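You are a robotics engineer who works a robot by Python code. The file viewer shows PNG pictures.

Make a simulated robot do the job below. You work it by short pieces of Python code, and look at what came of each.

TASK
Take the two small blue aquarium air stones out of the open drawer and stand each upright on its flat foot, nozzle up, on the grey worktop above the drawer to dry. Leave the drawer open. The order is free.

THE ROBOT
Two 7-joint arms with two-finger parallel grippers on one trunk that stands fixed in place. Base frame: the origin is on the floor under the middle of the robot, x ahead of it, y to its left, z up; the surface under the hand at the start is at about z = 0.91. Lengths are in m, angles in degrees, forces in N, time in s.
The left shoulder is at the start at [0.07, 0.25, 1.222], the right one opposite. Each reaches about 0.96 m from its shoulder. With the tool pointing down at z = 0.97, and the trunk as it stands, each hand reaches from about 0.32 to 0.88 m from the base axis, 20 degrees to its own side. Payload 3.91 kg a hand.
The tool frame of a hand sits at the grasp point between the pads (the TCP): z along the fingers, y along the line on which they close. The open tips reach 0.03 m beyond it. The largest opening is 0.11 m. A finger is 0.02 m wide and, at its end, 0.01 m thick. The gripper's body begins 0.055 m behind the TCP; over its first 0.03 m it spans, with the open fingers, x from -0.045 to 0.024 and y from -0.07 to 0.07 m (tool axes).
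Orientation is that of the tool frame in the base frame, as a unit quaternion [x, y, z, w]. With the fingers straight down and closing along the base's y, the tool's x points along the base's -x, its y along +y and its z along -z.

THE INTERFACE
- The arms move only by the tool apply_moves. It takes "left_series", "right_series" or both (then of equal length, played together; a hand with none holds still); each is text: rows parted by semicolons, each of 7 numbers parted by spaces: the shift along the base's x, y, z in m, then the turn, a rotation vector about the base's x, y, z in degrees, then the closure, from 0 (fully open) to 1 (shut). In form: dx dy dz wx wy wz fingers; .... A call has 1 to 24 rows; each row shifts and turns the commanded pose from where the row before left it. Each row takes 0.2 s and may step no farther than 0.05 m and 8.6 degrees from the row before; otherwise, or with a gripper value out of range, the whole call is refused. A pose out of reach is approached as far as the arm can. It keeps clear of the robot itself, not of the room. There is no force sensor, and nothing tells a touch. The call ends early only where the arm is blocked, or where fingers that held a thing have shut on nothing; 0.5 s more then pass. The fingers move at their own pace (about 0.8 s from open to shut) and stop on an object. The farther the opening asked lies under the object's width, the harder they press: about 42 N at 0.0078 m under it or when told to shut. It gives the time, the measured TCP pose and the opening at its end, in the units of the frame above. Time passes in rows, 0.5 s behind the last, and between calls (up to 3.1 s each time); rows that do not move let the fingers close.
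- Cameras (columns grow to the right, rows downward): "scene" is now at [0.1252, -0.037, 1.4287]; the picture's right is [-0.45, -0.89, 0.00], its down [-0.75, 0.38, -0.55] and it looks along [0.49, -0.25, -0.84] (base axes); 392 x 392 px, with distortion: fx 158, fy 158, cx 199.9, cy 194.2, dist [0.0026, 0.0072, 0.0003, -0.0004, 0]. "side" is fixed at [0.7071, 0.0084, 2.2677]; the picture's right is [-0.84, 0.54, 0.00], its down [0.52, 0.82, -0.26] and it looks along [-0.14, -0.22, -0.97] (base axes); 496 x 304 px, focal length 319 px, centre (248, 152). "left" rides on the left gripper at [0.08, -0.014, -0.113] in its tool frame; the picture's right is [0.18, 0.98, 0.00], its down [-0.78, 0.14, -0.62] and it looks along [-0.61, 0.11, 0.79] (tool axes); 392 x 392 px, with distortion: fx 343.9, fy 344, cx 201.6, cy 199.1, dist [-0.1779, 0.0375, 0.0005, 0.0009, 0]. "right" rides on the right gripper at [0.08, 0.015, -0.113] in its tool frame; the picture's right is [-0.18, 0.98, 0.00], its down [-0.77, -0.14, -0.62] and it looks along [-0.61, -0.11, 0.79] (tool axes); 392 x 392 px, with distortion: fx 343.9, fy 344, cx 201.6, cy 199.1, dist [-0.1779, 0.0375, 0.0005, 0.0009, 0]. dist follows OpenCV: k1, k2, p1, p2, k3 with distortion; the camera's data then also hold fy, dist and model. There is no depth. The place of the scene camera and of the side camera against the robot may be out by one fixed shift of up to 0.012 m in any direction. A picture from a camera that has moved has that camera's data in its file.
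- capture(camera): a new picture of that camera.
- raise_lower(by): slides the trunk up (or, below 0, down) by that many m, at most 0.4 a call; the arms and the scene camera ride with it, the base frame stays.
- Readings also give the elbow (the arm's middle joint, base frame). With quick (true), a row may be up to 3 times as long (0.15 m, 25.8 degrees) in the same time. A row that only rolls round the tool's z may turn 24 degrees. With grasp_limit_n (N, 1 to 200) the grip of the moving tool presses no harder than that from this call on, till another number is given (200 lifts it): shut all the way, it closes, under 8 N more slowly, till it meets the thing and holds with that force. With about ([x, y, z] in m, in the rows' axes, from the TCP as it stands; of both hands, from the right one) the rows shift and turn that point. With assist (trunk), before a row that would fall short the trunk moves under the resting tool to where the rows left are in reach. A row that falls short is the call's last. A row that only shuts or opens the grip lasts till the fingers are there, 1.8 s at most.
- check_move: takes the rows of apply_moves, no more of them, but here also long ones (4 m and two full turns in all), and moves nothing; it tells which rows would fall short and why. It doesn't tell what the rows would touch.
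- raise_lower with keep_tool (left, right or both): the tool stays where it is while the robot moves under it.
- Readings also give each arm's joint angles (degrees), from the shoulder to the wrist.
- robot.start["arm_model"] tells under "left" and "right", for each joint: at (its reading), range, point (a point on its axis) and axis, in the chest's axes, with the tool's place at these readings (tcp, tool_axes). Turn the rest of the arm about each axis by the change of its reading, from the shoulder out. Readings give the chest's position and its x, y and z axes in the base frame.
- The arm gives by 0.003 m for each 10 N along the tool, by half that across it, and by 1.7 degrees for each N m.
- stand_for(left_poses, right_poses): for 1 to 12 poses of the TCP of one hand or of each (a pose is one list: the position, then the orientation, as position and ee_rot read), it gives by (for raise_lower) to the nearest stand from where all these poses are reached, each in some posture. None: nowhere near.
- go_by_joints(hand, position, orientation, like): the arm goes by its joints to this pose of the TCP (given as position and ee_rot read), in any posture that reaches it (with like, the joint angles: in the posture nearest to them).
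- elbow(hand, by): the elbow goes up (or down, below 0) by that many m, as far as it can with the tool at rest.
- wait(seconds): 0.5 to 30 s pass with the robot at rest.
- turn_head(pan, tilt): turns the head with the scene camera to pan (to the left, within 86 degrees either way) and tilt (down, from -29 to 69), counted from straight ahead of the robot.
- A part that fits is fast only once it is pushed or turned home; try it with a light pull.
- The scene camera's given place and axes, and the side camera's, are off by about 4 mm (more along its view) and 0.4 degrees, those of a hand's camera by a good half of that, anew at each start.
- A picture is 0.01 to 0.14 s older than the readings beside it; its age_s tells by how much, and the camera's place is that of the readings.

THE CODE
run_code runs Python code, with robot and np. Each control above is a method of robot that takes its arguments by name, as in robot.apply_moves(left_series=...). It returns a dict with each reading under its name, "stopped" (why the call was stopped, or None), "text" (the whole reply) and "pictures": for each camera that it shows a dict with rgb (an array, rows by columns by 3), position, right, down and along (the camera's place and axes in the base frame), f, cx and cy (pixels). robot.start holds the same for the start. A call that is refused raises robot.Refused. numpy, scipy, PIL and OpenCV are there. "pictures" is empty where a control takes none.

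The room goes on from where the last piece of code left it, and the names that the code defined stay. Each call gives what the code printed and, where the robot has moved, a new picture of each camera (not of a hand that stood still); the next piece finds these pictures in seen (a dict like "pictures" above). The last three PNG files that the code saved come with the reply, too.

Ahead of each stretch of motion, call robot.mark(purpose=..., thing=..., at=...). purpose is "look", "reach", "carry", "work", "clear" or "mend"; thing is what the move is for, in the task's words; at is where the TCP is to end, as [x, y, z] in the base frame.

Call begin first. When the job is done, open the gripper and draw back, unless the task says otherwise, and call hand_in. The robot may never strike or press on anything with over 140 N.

Request:
begin()

```text
The code runs in /workdir/runs/start0.
time: 0.0
left_position: [0.6391, 0.0599, 1.0912]
left_ee_rot: [0.0, 1.0, 0.001, -0.001]
left_width: 0.1096
left_joint angles: [81.4, 19.2, -67.8, 84.3, 79.3, -108.2, 61.9]
left_elbow: [0.4488, 0.3633, 1.1731]
right_position: [0.5237, -0.4562, 1.1314]
right_ee_rot: [0.0, 1.0, 0.0, -0.001]
right_width: 0.1099
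right_joint angles: [-25.3, 123.0, 19.5, 104.6, 117.0, -74.3, 23.7]
right_elbow: [0.18, -0.5825, 1.4154]
trunk travel left (down, up): [-0.657, 0.283]
chest position: [0.0043, -0.0007, 1.221]
chest axes: [[1.0, 0.0, -0.0039], [0.0, 1.0, 0.0013], [0.0039, -0.0013, 1.0]]
head pan, tilt: [-26.8, 56.4]
at 0 s; pictures: scene, right, left, side
```

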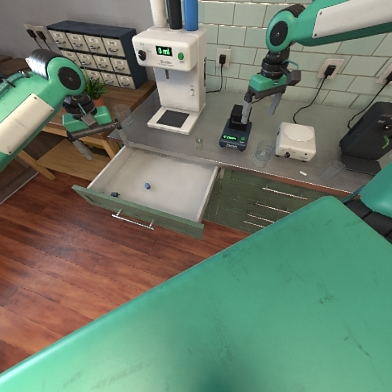

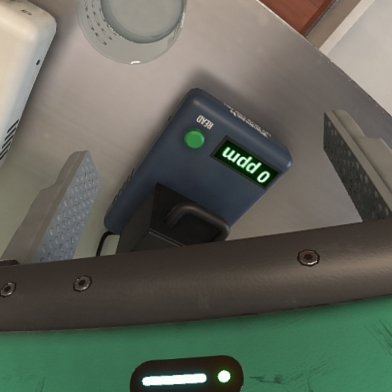

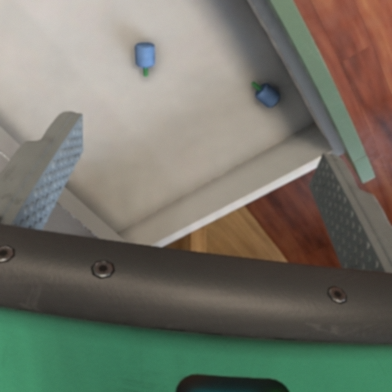

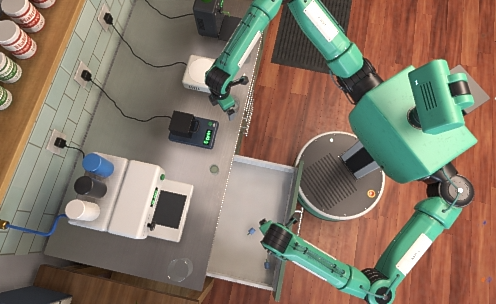

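```python
import cv2
from PIL import Image
S=robot.start
print(S.keys())
for k,v in S['pictures'].items():
    print(k,{a:(b if a!='rgb' else b.shape) for a,b in v.items()})
print(S['arm_model'])
def up(p,name,box=None,s=3):
    im=Image.fromarray(p['rgb'])
    if box: im=im.crop(box)
    im=im.resize((im.width*s,im.height*s),Image.BICUBIC); im.save(name)
up(S['pictures']['scene'],'a.png',(50,60,330,260),4)
up(S['pictures']['left'],'b.png',None,3)
up(S['pictures']['side'],'c.png',(120,100,340,304),5)
```

```text
dict_keys(['stopped', 'text', 'time', 'left_position', 'left_ee_rot', 'left_width', 'left_joint angles', 'left_elbow', 'right_position', 'right_ee_rot', 'right_width', 'right_joint angles', 'right_elbow', 'trunk travel left (down, up)', 'chest position', 'chest axes', 'head pan, tilt', 'pictures', 'arm_model'])
scene {'position': array([ 0.1252, -0.037 ,  1.4287]), 'right': array([-4.504e-01, -8.928e-01,  6.000e-04]), 'down': array([-0.746 ,  0.3759, -0.5497]), 'along': array([ 0.4906, -0.248 , -0.8353]), 'f': 158.0, 'cx': 199.9, 'cy': 194.2, 'fy': 158.0, 'dist': array([ 0.0026,  0.0072,  0.0003, -0.0004,  0.    ]), 'model': 'radial', 'age_s': 0.029, 'rgb': (392, 392, 3)}
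right {'position': array([ 0.4434, -0.4403,  1.2458]), 'right': array([1.772e-01, 9.842e-01, 2.000e-04]), 'down': array([ 0.7767, -0.1399,  0.6141]), 'along': array([ 0.6044, -0.1087, -0.7893]), 'f': 343.9, 'cx': 201.6, 'cy': 199.1, 'fy': 344.0, 'dist': array([-0.1779,  0.0375,  0.0005,  0.0009,  0.    ]), 'model': 'radial', 'age_s': 0.041, 'rgb': (392, 392, 3)}
left {'position': array([0.5589, 0.0457, 1.2048]), 'right': array([-0.1795,  0.9838,  0.0018]), 'down': array([0.7757, 0.1404, 0.6153]), 'along': array([ 0.605 ,  0.1119, -0.7882]), 'f': 343.9, 'cx': 201.6, 'cy': 199.1, 'fy': 344.0, 'dist': array([-0.1779,  0.0375,  0.0005,  0.0009,  0.    ]), 'model': 'radial', 'age_s': 0.017, 'rgb': (392, 392, 3)}
side {'position': array([0.7071, 0.0084, 2.2677]), 'right': array([-0.8446,  0.5354,  0.    ]), 'down': array([ 0.5169,  0.8154, -0.2607]), 'along': array([-0.1396, -0.2202, -0.9654]), 'f': 319.2, 'cx': 248.0, 'cy': 152.0, 'age_s': 0.028, 'rgb': (304, 496, 3)}
{'left': {'at': [81.39, 19.17, -67.77, 84.3, 79.34, -108.15, 61.88], 'range': [[-66.0, 170.0], [-23.0, 147.0], [-147.0, 147.0], [2.0, 144.0], [-164.0, 164.0], [-115.0, 115.0], [-172.0, 172.0]], 'point': [[0.0652, 0.176, 0.0004], [0.0652, 0.2516, 0.0003], [0.1774, 0.291, -0.0163], [0.4461, 0.3654, -0.0484], [0.5169, 0.2745, -0.0145], [0.6294, 0.0639, 0.065], [0.6297, 0.0639, 0.01]], 'axis': [[0.0, -1.0, 0.0013], [0.1459, 0.0013, 0.9893], [-0.9344, -0.3282, 0.1383], [-0.0122, -0.3586, -0.9334], [-0.4469, 0.837, -0.3158], [-0.8813, -0.4725, -0.0051], [-0.0066, 0.0015, 1.0]], 'slides': [False, False, False, False, False, False, False], 'tcp': [0.6306, 0.0637, -0.125], 'tool_axes': [[-1.0, -0.0013, -0.0066], [-0.0013, 1.0, -0.0015], [0.0066, -0.0015, -1.0]]}, 'right': {'at': [-25.26, 122.98, 19.51, 104.61, 116.99, -74.3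, 23.69], 'range': [[-66.0, 170.0], [-23.0, 147.0], [-147.0, 147.0], [2.0, 144.0], [-164.0, 164.0], [-115.0, 115.0], [-172.0, 172.0]], 'point': [[0.0652, -0.1728, 0.0008], [0.0652, -0.2484, 0.0009], [0.0929, -0.349, 0.0602], [0.1768, -0.5801, 0.1957], [0.2908, -0.5495, 0.1731], [0.5129, -0.4521, 0.1064], [0.5133, -0.4522, 0.0514]], 'axis': [[0.0, -1.0, 0.0013], [-0.906, 0.0006, 0.4232], [0.2304, -0.8382, 0.4942], [0.0321, 0.5142, 0.8571], [0.883, 0.3872, -0.2654], [0.4027, -0.9153, 0.0045], [0.0069, -0.0019, -1.0]], 'slides': [False, False, False, False, False, False, False], 'tcp': [0.5142, -0.4525, -0.0836], 'tool_axes': [[-1.0, -0.0009, -0.0069], [-0.0009, 1.0, -0.0019], [0.0069, -0.0019, -1.0]]}}
at 0 s; pictures: a.png, b.png, c.png
```

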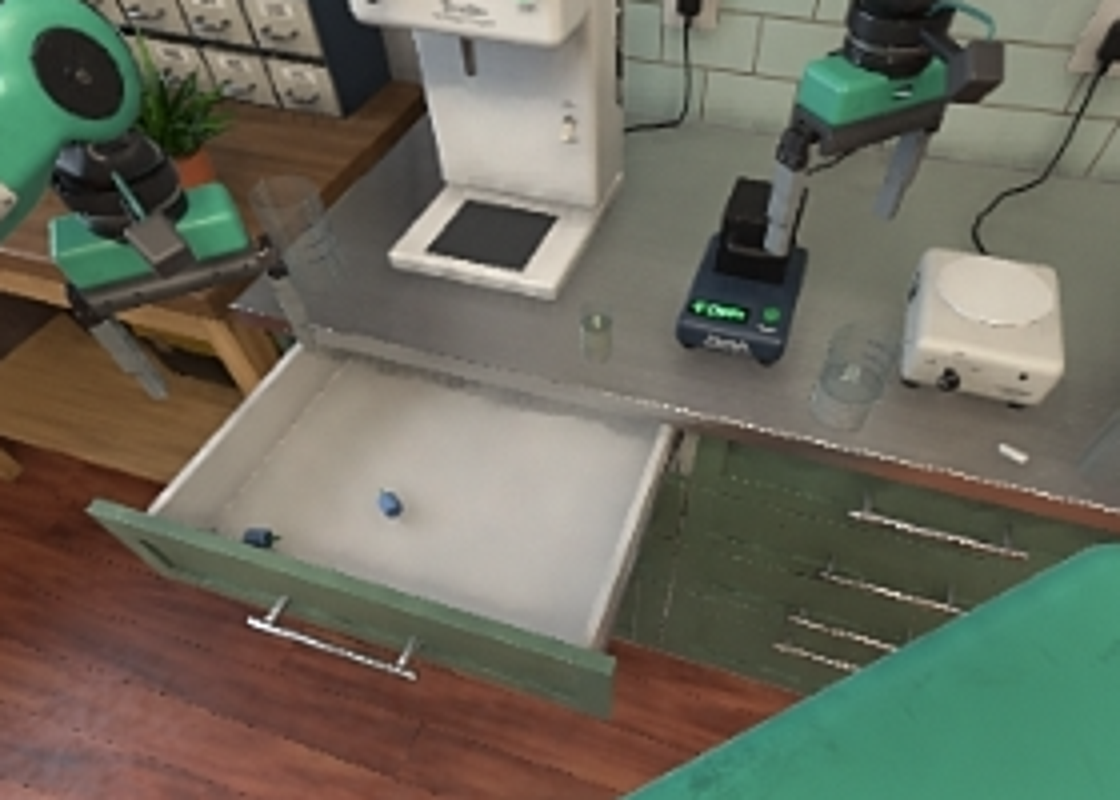

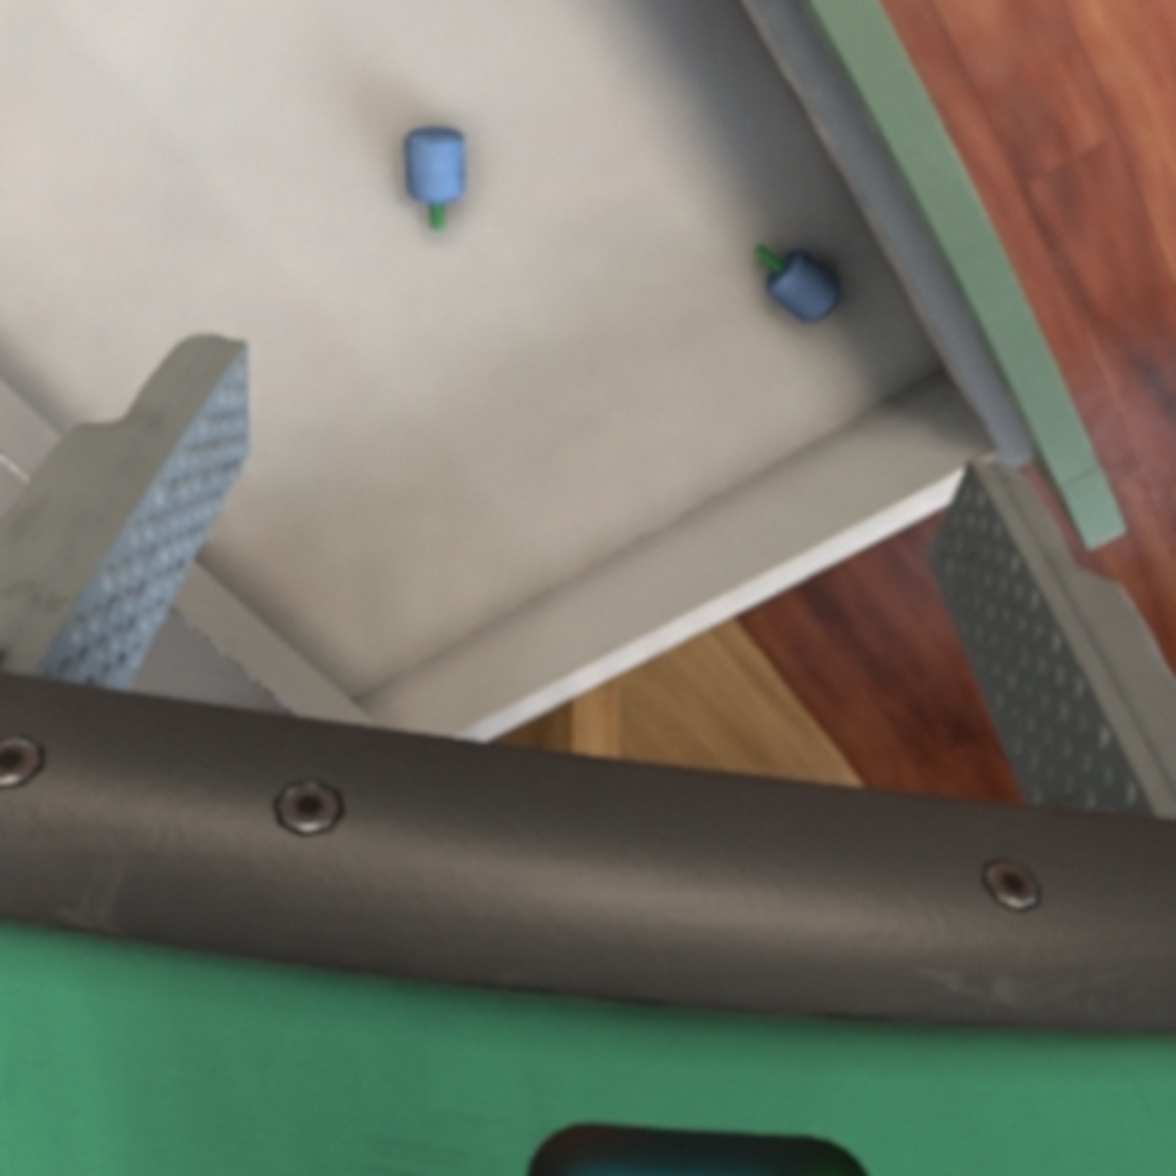

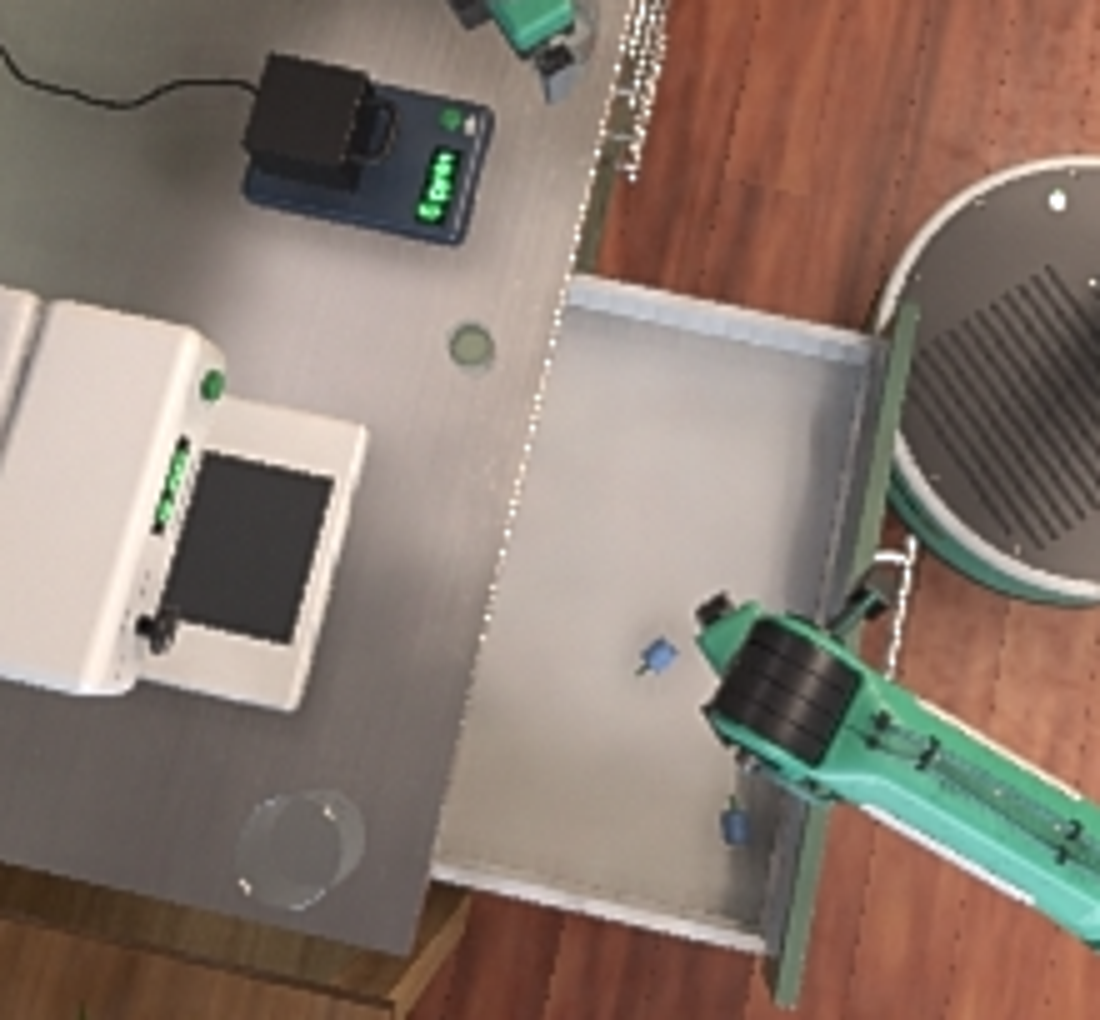

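```python
from scipy.spatial.transform import Rotation as R
np.set_printoptions(precision=4,suppress=True,linewidth=150)
def K(p): return np.array([[p['f'],0,p['cx']],[0,p.get('fy',p['f']),p['cy']],[0,0,1.]])
def D(p): return np.array(p.get('dist',np.zeros(5)),float)
def ray(p,u,v):
    n=cv2.undistortPointsIter(np.array([[[u,v]]],float),K(p),D(p),None,None,(3,100,1e-9))[0,0]
    d=n[0]*p['right']+n[1]*p['down']+p['along']; return np.array(p['position']),d/np.linalg.norm(d)
def proj(p,X):
    X=np.atleast_2d(X)-p['position']; c=np.stack([X@p['right'],X@p['down'],X@p['along']],1)
    return cv2.projectPoints(c,np.zeros(3),np.zeros(3),K(p),D(p))[0][:,0]
def onz(p,u,v,z):
    o,d=ray(p,u,v); return o+d*(z-o[2])/d[2]
def tri(*obs):
    A=np.zeros((3,3));b=np.zeros(3);rs=[ray(*o) for o in obs]
    for o,d in rs:
        M=np.eye(3)-np.outer(d,d);A+=M;b+=M@o
    X=np.linalg.solve(A,b)
    return X,[round(float(np.linalg.norm(np.cross(X-o,d))),4) for o,d in rs]
P=S['pictures'];sc,le,si,ri=P['scene'],P['left'],P['side'],P['right']
fa=lambda x,y:(sc,50+x/4-.5,60+y/4-.5)
fb=lambda x,y:(le,x/3-.5,y/3-.5)
fc=lambda x,y:(si,120+x/5-.5,100+y/5-.5)
print('A',tri(fa(389,503),fb(436,165),fc(659,656)), tri(fa(389,503),fb(436,165)),tri(fb(436,165),fc(659,656)))
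print('B',tri(fa(258,537),fb(804,287),fc(735,826)), tri(fa(258,537),fb(804,287)))
print('front left top corner',tri(fa(92,507),fb(1107,540),fc(787,1003)))
print('front right top corner',tri(fa(612,663),fc(910,305)))
print('worktop corner',tri(fa(230,305),fc(411,953)))
print('tray corner',tri(fa(390,255),fc(297,708)),tri(fa(555,288),fc(366,428)))
print('vial',tri(fa(596,320),fc(471,345)))
print('beaker',tri(fa(285,195),fc(292,855)))
for pt in [(411,953),(483,640),(570,280),(630,20)]: print('edge',onz(*fc(*pt),0.91))
for pt in [(230,305),(670,408),(1110,510)]: print('edge',onz(*fa(*pt),0.91))
up(le,'a.png',(120,30,180,90),14)
up(le,'b.png',(236,65,296,125),14)
```

```text
A (array([ 0.6783, -0.0086,  0.7773]), [0.0036, 0.0063, 0.0031]) (array([ 0.6817, -0.0074,  0.7723]), [0.0047, 0.0047]) (array([ 0.6783, -0.007 ,  0.7744]), [0.0046, 0.0046])
B (array([0.6989, 0.1502, 0.783 ]), [0.005, 0.0081, 0.0032]) (array([0.703 , 0.1536, 0.7764]), [0.0063, 0.0063])
front left top corner (array([0.7375, 0.2741, 0.8799]), [0.0067, 0.0079, 0.0017])
front right top corner (array([ 0.3235, -0.1479,  0.8731]), [0.0003, 0.0003])
worktop corner (array([0.9671, 0.076 , 0.9112]), [0.0015, 0.0015])
tray corner (array([ 0.9483, -0.134 ,  0.9317]), [0.0027, 0.0027]) (array([ 0.7879, -0.3022,  0.9296]), [0.0026, 0.0026])
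vial (array([ 0.6773, -0.3079,  0.9557]), [0.0006, 0.0006])
beaker (array([ 0.9877, -0.0374,  1.0145]), [0.0045, 0.0045])
edge [0.9672 0.0776 0.91  ]
edge [ 0.7958 -0.0985  0.91  ]
edge [ 0.5731 -0.3219  0.91  ]
edge [ 0.3969 -0.5024  0.91  ]
edge [0.9692 0.0748 0.91  ]
edge [ 0.5539 -0.3407  0.91  ]
edge [ 0.23   -0.6652  0.91  ]
at 0 s; pictures: a.png, b.png
```

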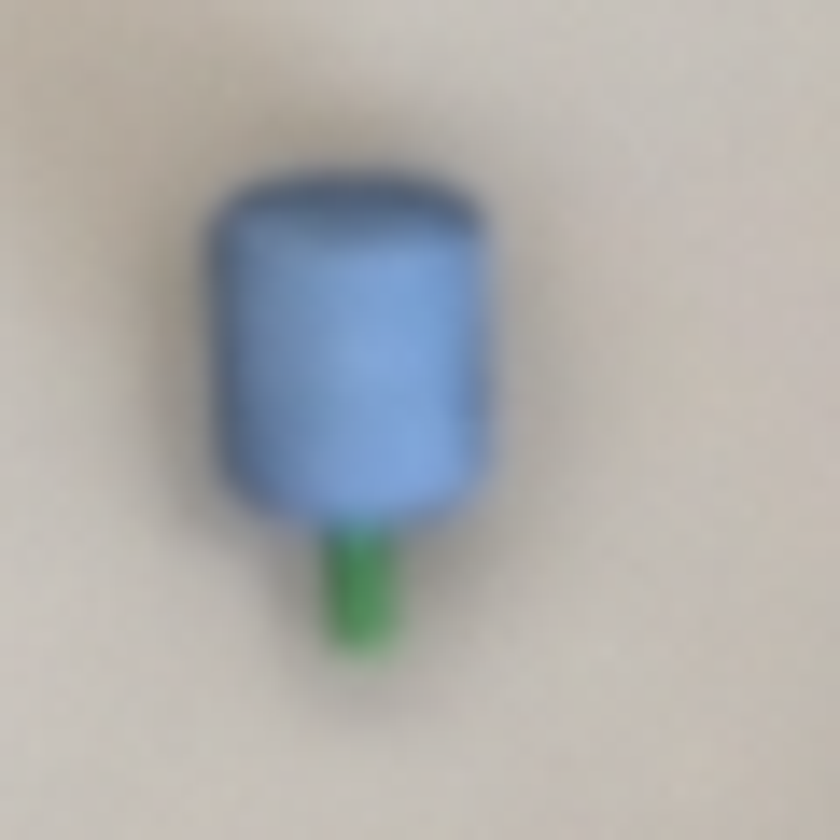

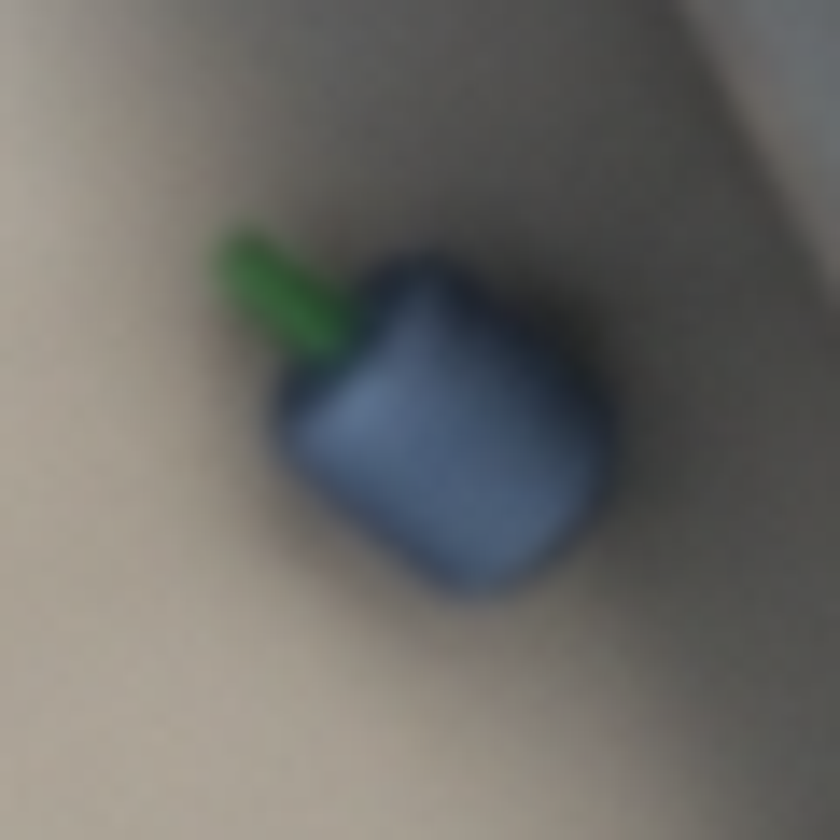

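```python
ang=np.arctan2(0.0776+0.5024,0.9672-0.3969);print(np.degrees(ang))
U=np.array([np.cos(ang),np.sin(ang),0]);N=np.array([np.sin(ang),-np.cos(ang),0]);Z=np.array([0,0,1.])
un=lambda X:np.array([X@U,X@N,X[2]])
print('inner front-left top',un(tri(fb(968,462),fc(765,945),fa(153,511))[0]),tri(fb(968,462),fc(765,945),fa(153,511)))
for z in (0.76,0.77,0.78):
    print(z,'floor corner',un(onz(*fb(945,368),z)),un(onz(*fb(358,697),z)),'side cam',un(onz(*fc(572,308),z)),un(onz(*fc(850,365),z)),'scene',un(onz(*fa(345,360),z)),un(onz(*fa(225,520),z)))
for z in (0.84,0.85,0.86,0.88):
    print(z,'left wall top in',un(onz(*fb(965,465),z)),un(onz(*fb(455,735),z)),'front inner top',un(onz(*fb(742,0),z)),un(onz(*fb(1000,455),z)),un(onz(*fb(1030,455),z)),'green',un(onz(*fb(808,0),z)),un(onz(*fb(880,0),z)),un(onz(*fb(1088,548),z)),un(onz(*fb(1126,533),z)))
    print('   side',un(onz(*fc(435,870),z)),un(onz(*fc(765,943),z)),un(onz(*fc(868,345),z)),un(onz(*fc(777,1003),z)),un(onz(*fc(797,1005),z)))
ga=lambda x,y:(le,120+x/14-.5,30+y/14-.5)
gb=lambda x,y:(le,236+x/14-.5,65+y/14-.5)
for z in (0.777,0.79):
    f,t=onz(*ga(350,210),z),onz(*ga(361,650),z);print('A',f,t,np.degrees(np.arctan2(*(t-f)[1::-1])),np.linalg.norm(t-f),np.linalg.norm(onz(*ga(212,350),z)-onz(*ga(492,350),z)),un(f))
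    f,t=onz(*gb(545,515),z),onz(*gb(232,250),z);print('B',f,t,np.degrees(np.arctan2(*(t-f)[1::-1])),np.linalg.norm(t-f),un(f),un(t))
print(un(onz(*fc(735,826),.777)),un(onz(*fc(659,656),.777)))
for nm,pt in dict(beaker=np.array([0.9877,-0.0374,1.01]),vial=np.array([0.6773,-0.3079,0.9557]),t1=np.array([0.9483,-0.134,0.93]),t2=np.array([0.7879,-0.3022,0.93]),corner=np.array([0.9672,0.0776,0.91])).items(): print(nm,un(pt))
print('beaker foot',un(onz(*fc(315,838),.91)))
up(si,'a.png',(190,20,290,130),9)
up(sc,'b.png',(220,0,330,130),8)
up(sc,'c.png',(20,40,150,170),8)
```

```text
45.48313995353058
inner front-left top [0.6768 0.3615 0.8468] (array([0.7323, 0.2291, 0.8468]), [0.0049, 0.0045, 0.0033])
0.76 floor corner [0.6877 0.3531 0.76  ] [0.684 0.73  0.76 ] side cam [0.1628 0.6413 0.76  ] [0.1615 0.3674 0.76  ] scene [0.6762 0.7296 0.76  ] [0.6661 0.4141 0.76  ]
0.77 floor corner [0.6818 0.3534 0.77  ] [0.6782 0.7218 0.77  ] side cam [0.1651 0.6403 0.77  ] [0.1638 0.3682 0.77  ] scene [0.667  0.7204 0.77  ] [0.657  0.4097 0.77  ]
0.78 floor corner [0.6759 0.3537 0.78  ] [0.6724 0.7136 0.78  ] side cam [0.1673 0.6394 0.78  ] [0.166  0.3691 0.78  ] scene [0.6578 0.7113 0.78  ] [0.648  0.4052 0.78  ]
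0.84 left wall top in [0.686 0.367 0.84 ] [0.6849 0.6422 0.84  ] front inner top [0.4819 0.3526 0.84  ] [0.69   0.3524 0.84  ] [0.6974 0.3415 0.84  ] green [0.4938 0.3345 0.84  ] [0.5065 0.3145 0.84  ] [0.7588 0.3363 0.84  ] [0.7612 0.3183 0.84  ]
   side [0.6784 0.6386 0.84  ] [0.676  0.3567 0.84  ] [0.1578 0.3615 0.84  ] [0.719  0.3383 0.84  ] [0.717  0.3219 0.84  ]
0.85 left wall top in [0.6789 0.3669 0.85  ] [0.6777 0.6347 0.85  ] front inner top [0.4804 0.3529 0.85  ] [0.6828 0.3528 0.85  ] [0.6899 0.3422 0.85  ] green [0.4919 0.3354 0.85  ] [0.5043 0.3159 0.85  ] [0.7496 0.3371 0.85  ] [0.752  0.3197 0.85  ]
   side [0.6772 0.6376 0.85  ] [0.6748 0.3577 0.85  ] [0.1602 0.3625 0.85  ] [0.7175 0.3394 0.85  ] [0.7155 0.3231 0.85  ]
0.86 left wall top in [0.6717 0.3669 0.86  ] [0.6706 0.6271 0.86  ] front inner top [0.4788 0.3533 0.86  ] [0.6755 0.3532 0.86  ] [0.6824 0.3428 0.86  ] green [0.49   0.3363 0.86  ] [0.502  0.3173 0.86  ] [0.7405 0.338  0.86  ] [0.7427 0.321  0.86  ]
   side [0.6759 0.6367 0.86  ] [0.6736 0.3587 0.86  ] [0.1626 0.3634 0.86  ] [0.7159 0.3405 0.86  ] [0.714  0.3243 0.86  ]
0.88 left wall top in [0.6573 0.3669 0.88  ] [0.6563 0.612  0.88  ] front inner top [0.4756 0.3541 0.88  ] [0.6609 0.354  0.88  ] [0.6675 0.3442 0.88  ] green [0.4862 0.338  0.88  ] [0.4975 0.3202 0.88  ] [0.7221 0.3396 0.88  ] [0.7243 0.3236 0.88  ]
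   side [0.6734 0.6347 0.88  ] [0.6711 0.3606 0.88  ] [0.1674 0.3654 0.88  ] [0.7129 0.3427 0.88  ] [0.711  0.3268 0.88  ]
A [ 0.6668 -0.0039  0.777 ] [0.706  0.0011 0.777 ] 7.253380955744757 0.03953827106540002 0.024678568031344293 [0.4647 0.4782 0.777 ]
B [0.7095 0.1714 0.777 ] [0.6904 0.1358 0.777 ] -118.22896557345445 0.04045276338914736 [0.6197 0.3857 0.777 ] [0.5808 0.3971 0.777 ]
A [ 0.6635 -0.0024  0.79  ] [0.7016 0.0024 0.79  ] 7.25338095574476 0.03833678082732104 0.02392863492146239 [0.4635 0.4748 0.79  ]
B [0.7049 0.1676 0.79  ] [0.6864 0.133  0.79  ] -118.22896557345432 0.03922348352926207 [0.6137 0.3852 0.79  ] [0.5761 0.3962 0.79  ]
[0.595  0.3946 0.777 ] [0.4665 0.4906 0.777 ]
beaker [0.6658 0.7305 1.01  ]
vial [0.2553 0.6988 0.9557]
t1 [0.5693 0.7701 0.93  ]
t2 [0.3369 0.7737 0.93  ]
corner [0.7335 0.6352 0.91  ]
beaker foot [0.6666 0.7318 0.91  ]
at 0 s; pictures: a.png, b.png, c.png
```

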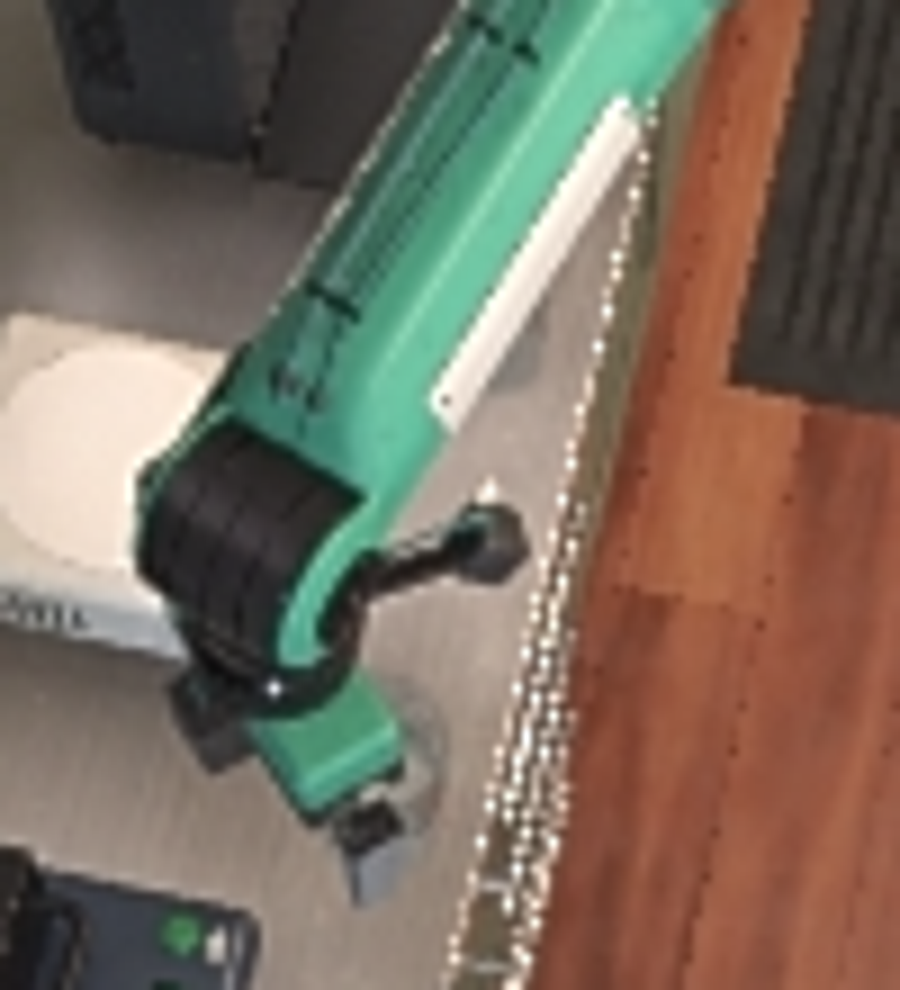

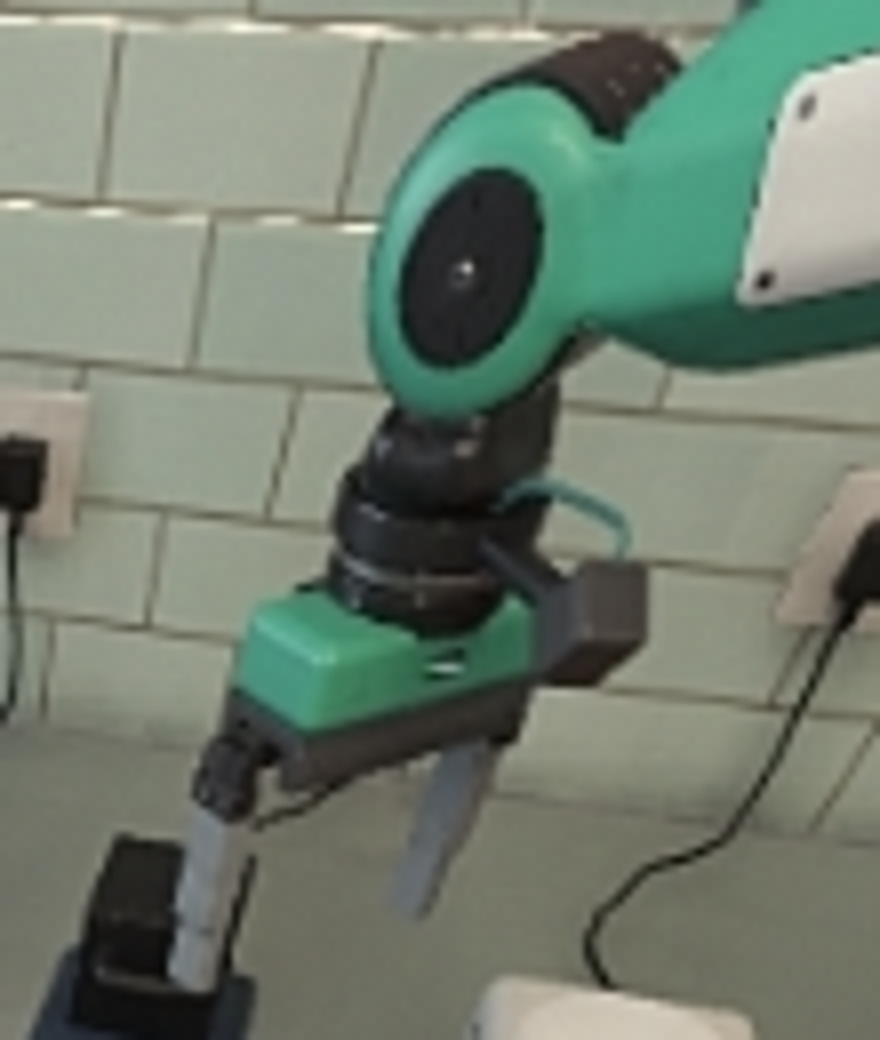

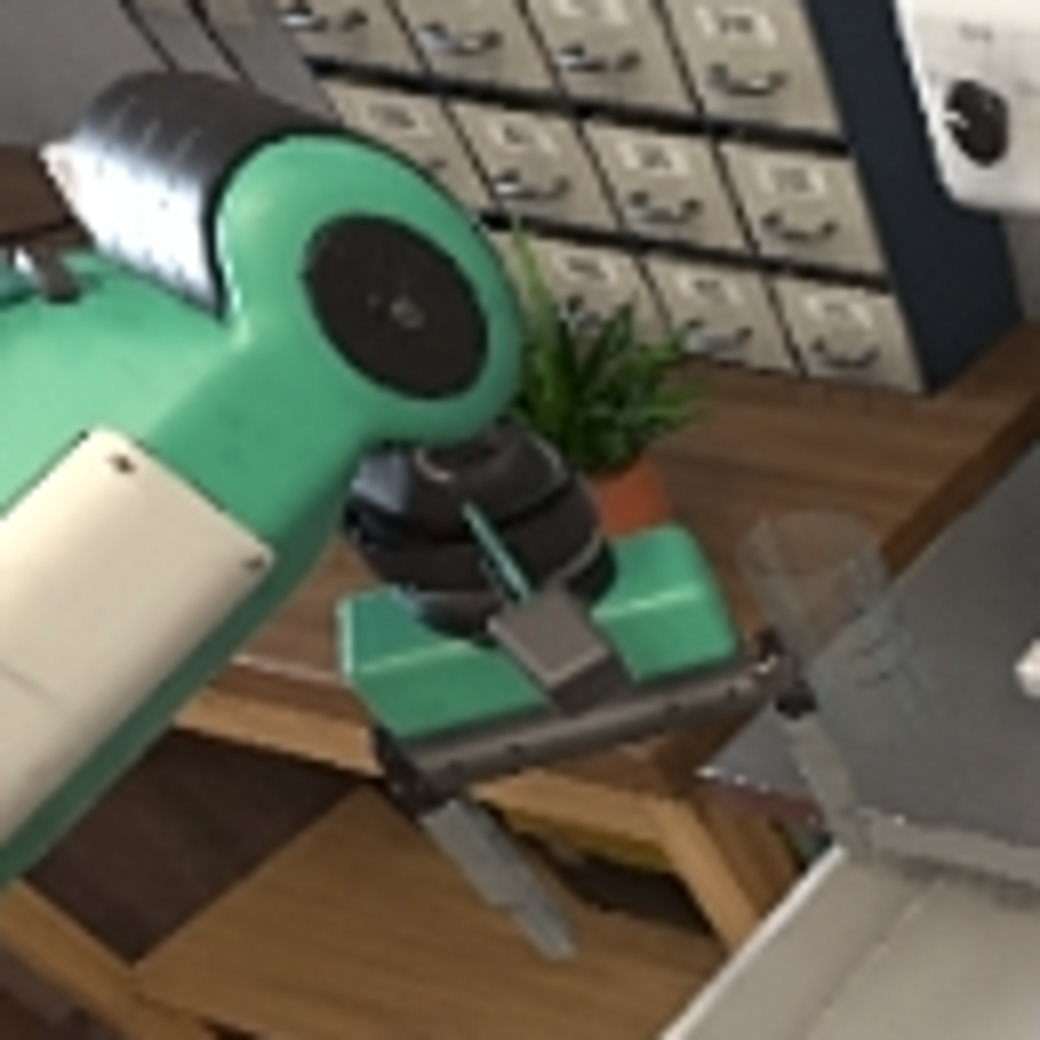

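```python
from scipy.optimize import least_squares
AM=S['arm_model'];CH=np.array(S['chest position']);CA=np.array(S['chest axes']).T
def fk(h,q,dz=0):
    m=AM[h];Rm=np.eye(3);t=np.zeros(3);pts=[]
    for i in range(7):
        p=np.array(m['point'][i]);a=np.array(m['axis'][i]);pts.append(Rm@p+t)
        Ri=R.from_rotvec(a/np.linalg.norm(a)*np.radians(q[i]-m['at'][i])).as_matrix()
        t=t+Rm@(p-Ri@p);Rm=Rm@Ri
    w=lambda x:CH+Z*dz+CA@x
    return w(Rm@np.array(m['tcp'])+t),CA@Rm@np.array(m['tool_axes']).T,[w(p) for p in pts]
def ik(h,p,Rt,q0,dz=0):
    lo,hi=np.array(AM[h]['range']).T
    def f(q):
        a,b,_=fk(h,q,dz);return np.r_[(a-p)*1000,R.from_matrix(b@Rt.T).as_rotvec(degrees=True)*3,(q-q0)*0.01]
    s=least_squares(f,np.clip(q0,lo+2.1,hi-2.1),bounds=(lo+2,hi-2));return s.x,np.linalg.norm(s.fun[:6])
R0=np.diag([-1.,1,-1])
def ori(yaw,pitch):  # pitch>0: fingers point forward along yaw, camera beneath
    return (R.from_euler('z',yaw,degrees=True)*R.from_euler('y',-pitch,degrees=True)).as_matrix()@R0
quat=lambda M:R.from_matrix(M).as_quat()
W=lambda u,n,z:u*U+n*N+z*Z
A0=np.array([0.679,-0.002,0.782]);B0=np.array([0.7015,0.158,0.782])
qL=np.array(AM['left']['at']);qR=np.array(AM['right']['at'])
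for th in (15,20,25,30,35):
    M=ori(7,-th);p=A0-M[:,2]*0.024
    print(th,robot.stand_for(left_poses=[list(p)+list(quat(M))])['text'])
    for dz in (0,-0.05,-0.1,-0.15):
        q,e=ik('left',p,M,qL,dz);print('  A',dz,q.round(0),round(e,1),fk('left',q,dz)[2][3])
for yaw,pi in ((-118,-35),(62,35)):
    M=ori(yaw,pi);p=B0+N*.03-M[:,2]*0.024
    for dz in (0,-0.1):
        q,e=ik('left',p,M,qL,dz);print('B',yaw,dz,q.round(0),round(e,1),fk('left',q,dz)[2][3])
for yaw,pi in ((-20,60),(-45,60),(-70,55),(135,-55)):
    M=ori(yaw,pi);p=W(.48,.695,.926)-M[:,2]*0.024
    for dz in (0,-0.1):
        q,e=ik('left',p,M,qL,dz);print('place',yaw,dz,q.round(0),round(e,1),fk('left',q,dz)[2][3])
```

```text
15 by: -0.2
  A 0 [ 66.  -3. -75.  35.  74. -90.  44.] 0.0 [0.4362 0.2116 1.0653]
  A -0.05 [ 69.   0. -74.  43.  75. -95.  48.] 0.0 [0.4445 0.232  1.032 ]
  A -0.1 [ 72.   2. -73.  48.  77. -99.  51.] 0.0 [0.4516 0.2443 1.0015]
  A -0.15 [  75.    3.  -71.   51.   79. -103.   53.] 0.0 [0.4578 0.2512 0.9731]
20 by: -0.2
  A 0 [ 68.  -8. -74.  23.  76. -93.  37.] 0.0 [0.4351 0.1755 1.0762]
  A -0.05 [ 70.  -4. -73.  34.  77. -98.  43.] 0.0 [0.4447 0.207  1.0383]
  A -0.1 [  72.   -1.  -72.   40.   79. -102.   47.] 0.0 [0.4521 0.2238 1.006 ]
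  A -0.15 [  75.    0.  -70.   44.   81. -106.   50.] 0.0 [0.4582 0.2331 0.9766]
25 by: None
  A 0 [ 70. -15. -73.   6.  77. -94.  28.] 5.7 [0.4289 0.1268 1.0954]
  A -0.05 [  71.   -9.  -72.   20.   78. -100.   36.] 0.0 [0.4423 0.1674 1.0512]
  A -0.1 [  73.   -5.  -71.   30.   80. -105.   42.] 0.0 [0.4514 0.1965 1.0135]
  A -0.15 [  76.   -3.  -70.   35.   82. -108.   46.] 0.0 [0.4578 0.2105 0.9821]
30 by: None
  A 0 [ 70. -15. -74.   6.  80. -95.  27.] 17.1 [0.4297 0.1304 1.0944]
  A -0.05 [  73.  -15.  -71.    6.   79. -101.   28.] 7.4 [0.4363 0.1282 1.0674]
  A -0.1 [  76.  -13.  -69.   11.   80. -107.   32.] 0.1 [0.4448 0.1412 1.0344]
  A -0.15 [  77.   -8.  -69.   24.   83. -111.   40.] 0.0 [0.4553 0.178  0.9925]
35 by: None
  A 0 [ 70. -14. -76.   6.  85. -97.  27.] 28.5 [0.4305 0.134  1.0931]
  A -0.05 [  73.  -15.  -72.    6.   83. -102.   28.] 18.6 [0.437  0.1319 1.0657]
  A -0.1 [  77.  -15.  -70.    6.   82. -108.   29.] 10.6 [0.4424 0.13   1.0391]
  A -0.15 [  80.  -15.  -68.    6.   82. -113.   30.] 4.5 [0.4464 0.1287 1.0132]
B -118 0 [  76.    8. -110.   59.   58.  -83.  -54.] 0.0 [0.4549 0.2874 1.1188]
B -118 -0.1 [  84.   12. -106.   69.   61.  -91.  -55.] 0.0 [0.4621 0.3152 1.075 ]
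B 62 0 [ 64.  10. -87.  59.  37. -92. 117.] 0.0 [0.4285 0.298  1.0503]
B 62 -0.1 [  71.   13.  -83.   69.   40. -102.  116.] 0.0 [0.4419 0.3221 0.9922]
place -20 0 [ 70.  -2. -86.  55.  19. -42.  65.] 0.0 [0.4453 0.217  1.0872]
place -20 -0.1 [ 77.   0. -83.  62.  27. -49.  60.] 0.0 [0.4604 0.2319 1.0365]
place -45 0 [ 69.   3. -79.  52.  60. -24.   8.] 0.0 [0.4437 0.2487 1.0786]
place -45 -0.1 [ 74.   5. -74.  59.  59. -34.  11.] 0.0 [0.4559 0.2635 1.0168]
place -70 0 [ 68.  -8. -51.  26.  89. -50. -61.] 0.0 [0.4393 0.1783 1.0857]
place -70 -0.1 [ 73.  -4. -52.  37.  86. -55. -47.] 0.0 [0.4532 0.2055 1.0159]
place 135 0 [ 54.  -9. -37.  50.  37. -46. 165.] 0.0 [0.3985 0.1777 1.005 ]
place 135 -0.1 [ 60.  -9. -35.  56.  36. -56. 170.] 0.0 [0.4177 0.1799 0.9367]
at 0 s; pictures: scene, side
```

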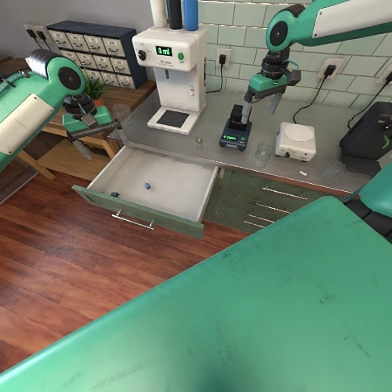

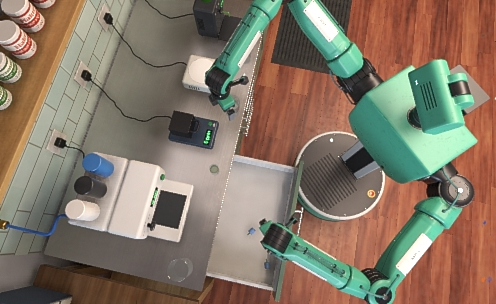

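```python
cur=dict(p=np.array(S['left_position']),M=R.from_quat(S['left_ee_rot']).as_matrix(),g=0.0)
def rows(poses,start=None):
    st=start or cur;p,M=st['p'],st['M'];out=[]
    for p2,M2,g in poses:
        out.append(' '.join('%.5f'%x for x in np.r_[p2-p,R.from_matrix(M2@M.T).as_rotvec(degrees=True),g]));p,M=p2,M2
    return '; '.join(out)
for th in (10,15,20,23,25):
    M=ori(7,-th);p=A0-M[:,2]*0.024
    print(th,robot.check_move(left_series=rows([(p+Z*.08,M,.5),(p,M,.5)]))['text'])
for yaw,pi in ((-118,-35),(62,35),(62,-35),(-118,35)):
    M=ori(yaw,pi);p=B0+N*.03-M[:,2]*0.024
    print(yaw,pi,M[:,2],robot.check_move(left_series=rows([(p+Z*.12,M,.5),(p,M,.5)]))['text'])
```

```text
10 every row is in reach
15 every row is in reach
20 every row is in reach
23 every row is in reach
25 left hand would fall short: row 2 (row 2: joint 4 at its end (1 is at the shoulder); short by 0.021 m and 0.0 degrees; the last pose is in reach with the trunk moved by -0.05 m; with assist the robot looks for a place from which the rows are in reach)
-118 -35 [ 0.2693  0.5064 -0.8192] every row is in reach
62 35 [ 0.2693  0.5064 -0.8192] every row is in reach
62 -35 [-0.2693 -0.5064 -0.8192] every row is in reach
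-118 35 [-0.2693 -0.5064 -0.8192] every row is in reach
at 0 s; pictures: scene, side
```

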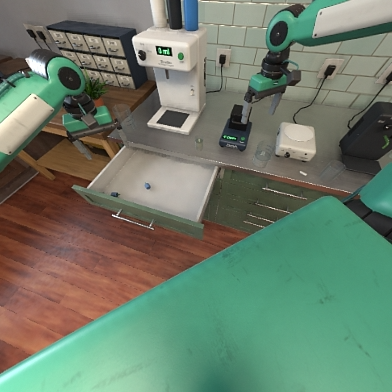

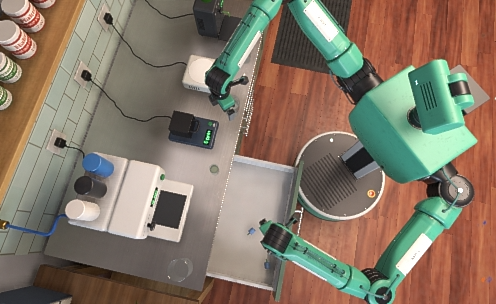

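```python
from scipy.spatial.transform import Slerp
def ease(t): return 0.5-0.5*np.cos(np.pi*np.clip(t,0,1))
def line(p,M,g,n,start=None):
    st=start or cur;sl=Slerp([0,1],R.from_matrix([st['M'],M]))
    return [(st['p']+(p-st['p'])*s,sl(s).as_matrix(),st['g']+(g-st['g'])*s) for s in ease(np.arange(1,n+1)/n)]
def play(poses,**kw):
    r=robot.apply_moves(left_series=rows(poses),**kw)
    cur.update(p=poses[-1][0].copy(),M=poses[-1][1].copy(),g=poses[-1][2])
    print(r['text']);print('stopped',r['stopped'],'err',np.array(r['left_position'])-cur['p'],R.from_matrix(R.from_quat(r['left_ee_rot']).as_matrix()@cur['M'].T).as_rotvec(degrees=True))
    return r
MA=ori(7.2,-20);pA=A0-MA[:,2]*0.024
pre=pA+Z*0.06
robot.mark(purpose='reach',thing='first blue air stone',at=list(pA))
r1=play(line(pre,MA,0.55,12))
```

```text
time: 2.9
left_position: [0.6865, 0.0005, 0.8638]
left_ee_rot: [-0.06, 0.983, -0.01, -0.172]
left_width: 0.05
left_joint angles: [71.5, -0.4, -78.6, 39.5, 83.6, -96.4, 46.3]
left_elbow: [0.4519, 0.2274, 1.0994]
right_position: [0.5233, -0.4568, 1.1321]
right_ee_rot: [0.0, 1.0, 0.001, -0.001]
right_width: 0.1099
right_joint angles: [-25.3, 123.0, 19.6, 104.6, 117.1, -74.3, 23.8]
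right_elbow: [0.1807, -0.5823, 1.4142]
left joints allow a turn about the tool's z of: [210.0, -120.0]
trunk travel left (down, up): [-0.657, 0.283]
chest position: [0.0047, -0.0012, 1.2217]
chest axes: [[1.0, 0.0, -0.004], [0.0, 1.0, 0.0016], [0.004, -0.0016, 1.0]]
head pan, tilt: [-26.8, 56.4]
stopped None err [-0.0006  0.0015 -0.0008] [ 0.0747 -0.1457 -0.2242]
at 3 s; pictures: scene, left, side
```

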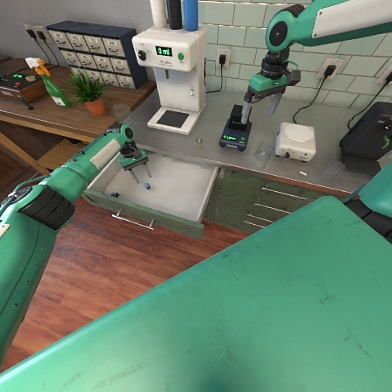

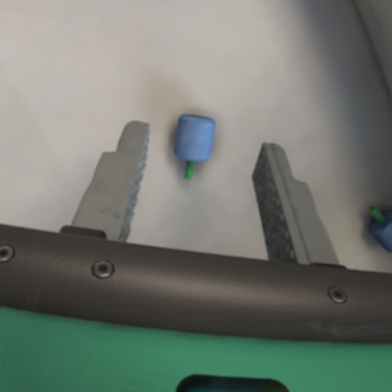

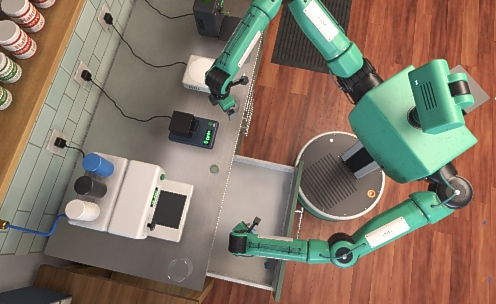

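```python
L1=seen['left'];SC1=seen['scene']
def blob(p,box,kind):
    x0,y0,x1,y1=box;im=p['rgb'][y0:y1,x0:x1].astype(float);s=im.sum(2)+1
    v=(im[...,2]-im[...,0])/s if kind=='b' else (im[...,1]-np.maximum(im[...,0],im[...,2]))/s
    if kind=='b': v=np.where(im[...,1]>im[...,2]+8,np.minimum(v,0),v)
    bg=np.percentile(v,15);th=(bg+np.percentile(v[v>(bg+v.max())/2],50))/2
    n,l,st,c=cv2.connectedComponentsWithStats((v>th).astype(np.uint8));i=1+st[1:,4].argmax()
    return c[i]+[x0,y0],st[i,4]
a0,n0=blob(le,(125,30,170,85),'b');a1,n1=blob(L1,(160,100,230,190),'b');print(a0,n0,a1,n1)
X,e=tri((le,*a0),(L1,*a1));print(X,e,np.linalg.norm(X-le['position'])/np.linalg.norm(X-L1['position']),np.sqrt(n1/n0))
g0,_=blob(le,(125,30,170,85),'g');g1,_=blob(L1,(160,100,230,190),'g');print(tri((le,*g0),(L1,*g1)))
h0,_=blob(le,(240,70,290,115),'g');h1,_=blob(L1,(360,195,392,235),'g');print('B nozzle',tri((le,*h0),(L1,*h1)))
def overlay(p,pts,name,box,s):
    x0,y0,x1,y1=box;im=cv2.resize(p['rgb'][y0:y1,x0:x1],None,fx=s,fy=s,interpolation=cv2.INTER_CUBIC)
    for u,v in proj(p,np.array(pts)):
        if abs(u)<2000 and abs(v)<2000: cv2.circle(im,(int((u+.5-x0)*s),int((v+.5-y0)*s)),2,(255,0,0),-1)
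    Image.fromarray(im).save(name)
def toolpts(r,pts): return np.array(r['left_position'])+np.array(pts)@R.from_quat(r['left_ee_rot']).as_matrix().T
def fing(r):
    w=r['left_width']/2
    return toolpts(r,[[x,s*y,z] for x in(-.01,.01) for s in(-1,1) for y in(w,w+.01) for z in(0.03,0.02,0.01,0)])
overlay(L1,fing(r1),'a.png',(70,90,330,260),5)
overlay(SC1,fing(r1),'b.png',(100,140,170,205),14)
print({k:v for k,v in L1.items() if k!='rgb'})
```

```text
[144.9024  54.9579] 451 [194.2962 138.3567] 1671
[ 0.6794 -0.0018  0.7782] [0.0003, 0.0003] 2.0210436302975747 1.924863573937257
(array([0.7003, 0.0012, 0.7804]), [0.0002, 0.0002])
B nozzle (array([0.6929, 0.141 , 0.7798]), [0.0001, 0.0001])
{'position': array([ 0.6514, -0.0195,  0.9963]), 'right': array([-0.2882,  0.9556,  0.0623]), 'down': array([0.9138, 0.255 , 0.316 ]), 'along': array([ 0.286 ,  0.148 , -0.9467]), 'f': 343.9, 'cx': 201.6, 'cy': 199.1, 'fy': 344.0, 'dist': array([-0.1779,  0.0375,  0.0005,  0.0009,  0.    ]), 'model': 'radial', 'age_s': 0.019}
at 3 s; pictures: a.png, b.png
```

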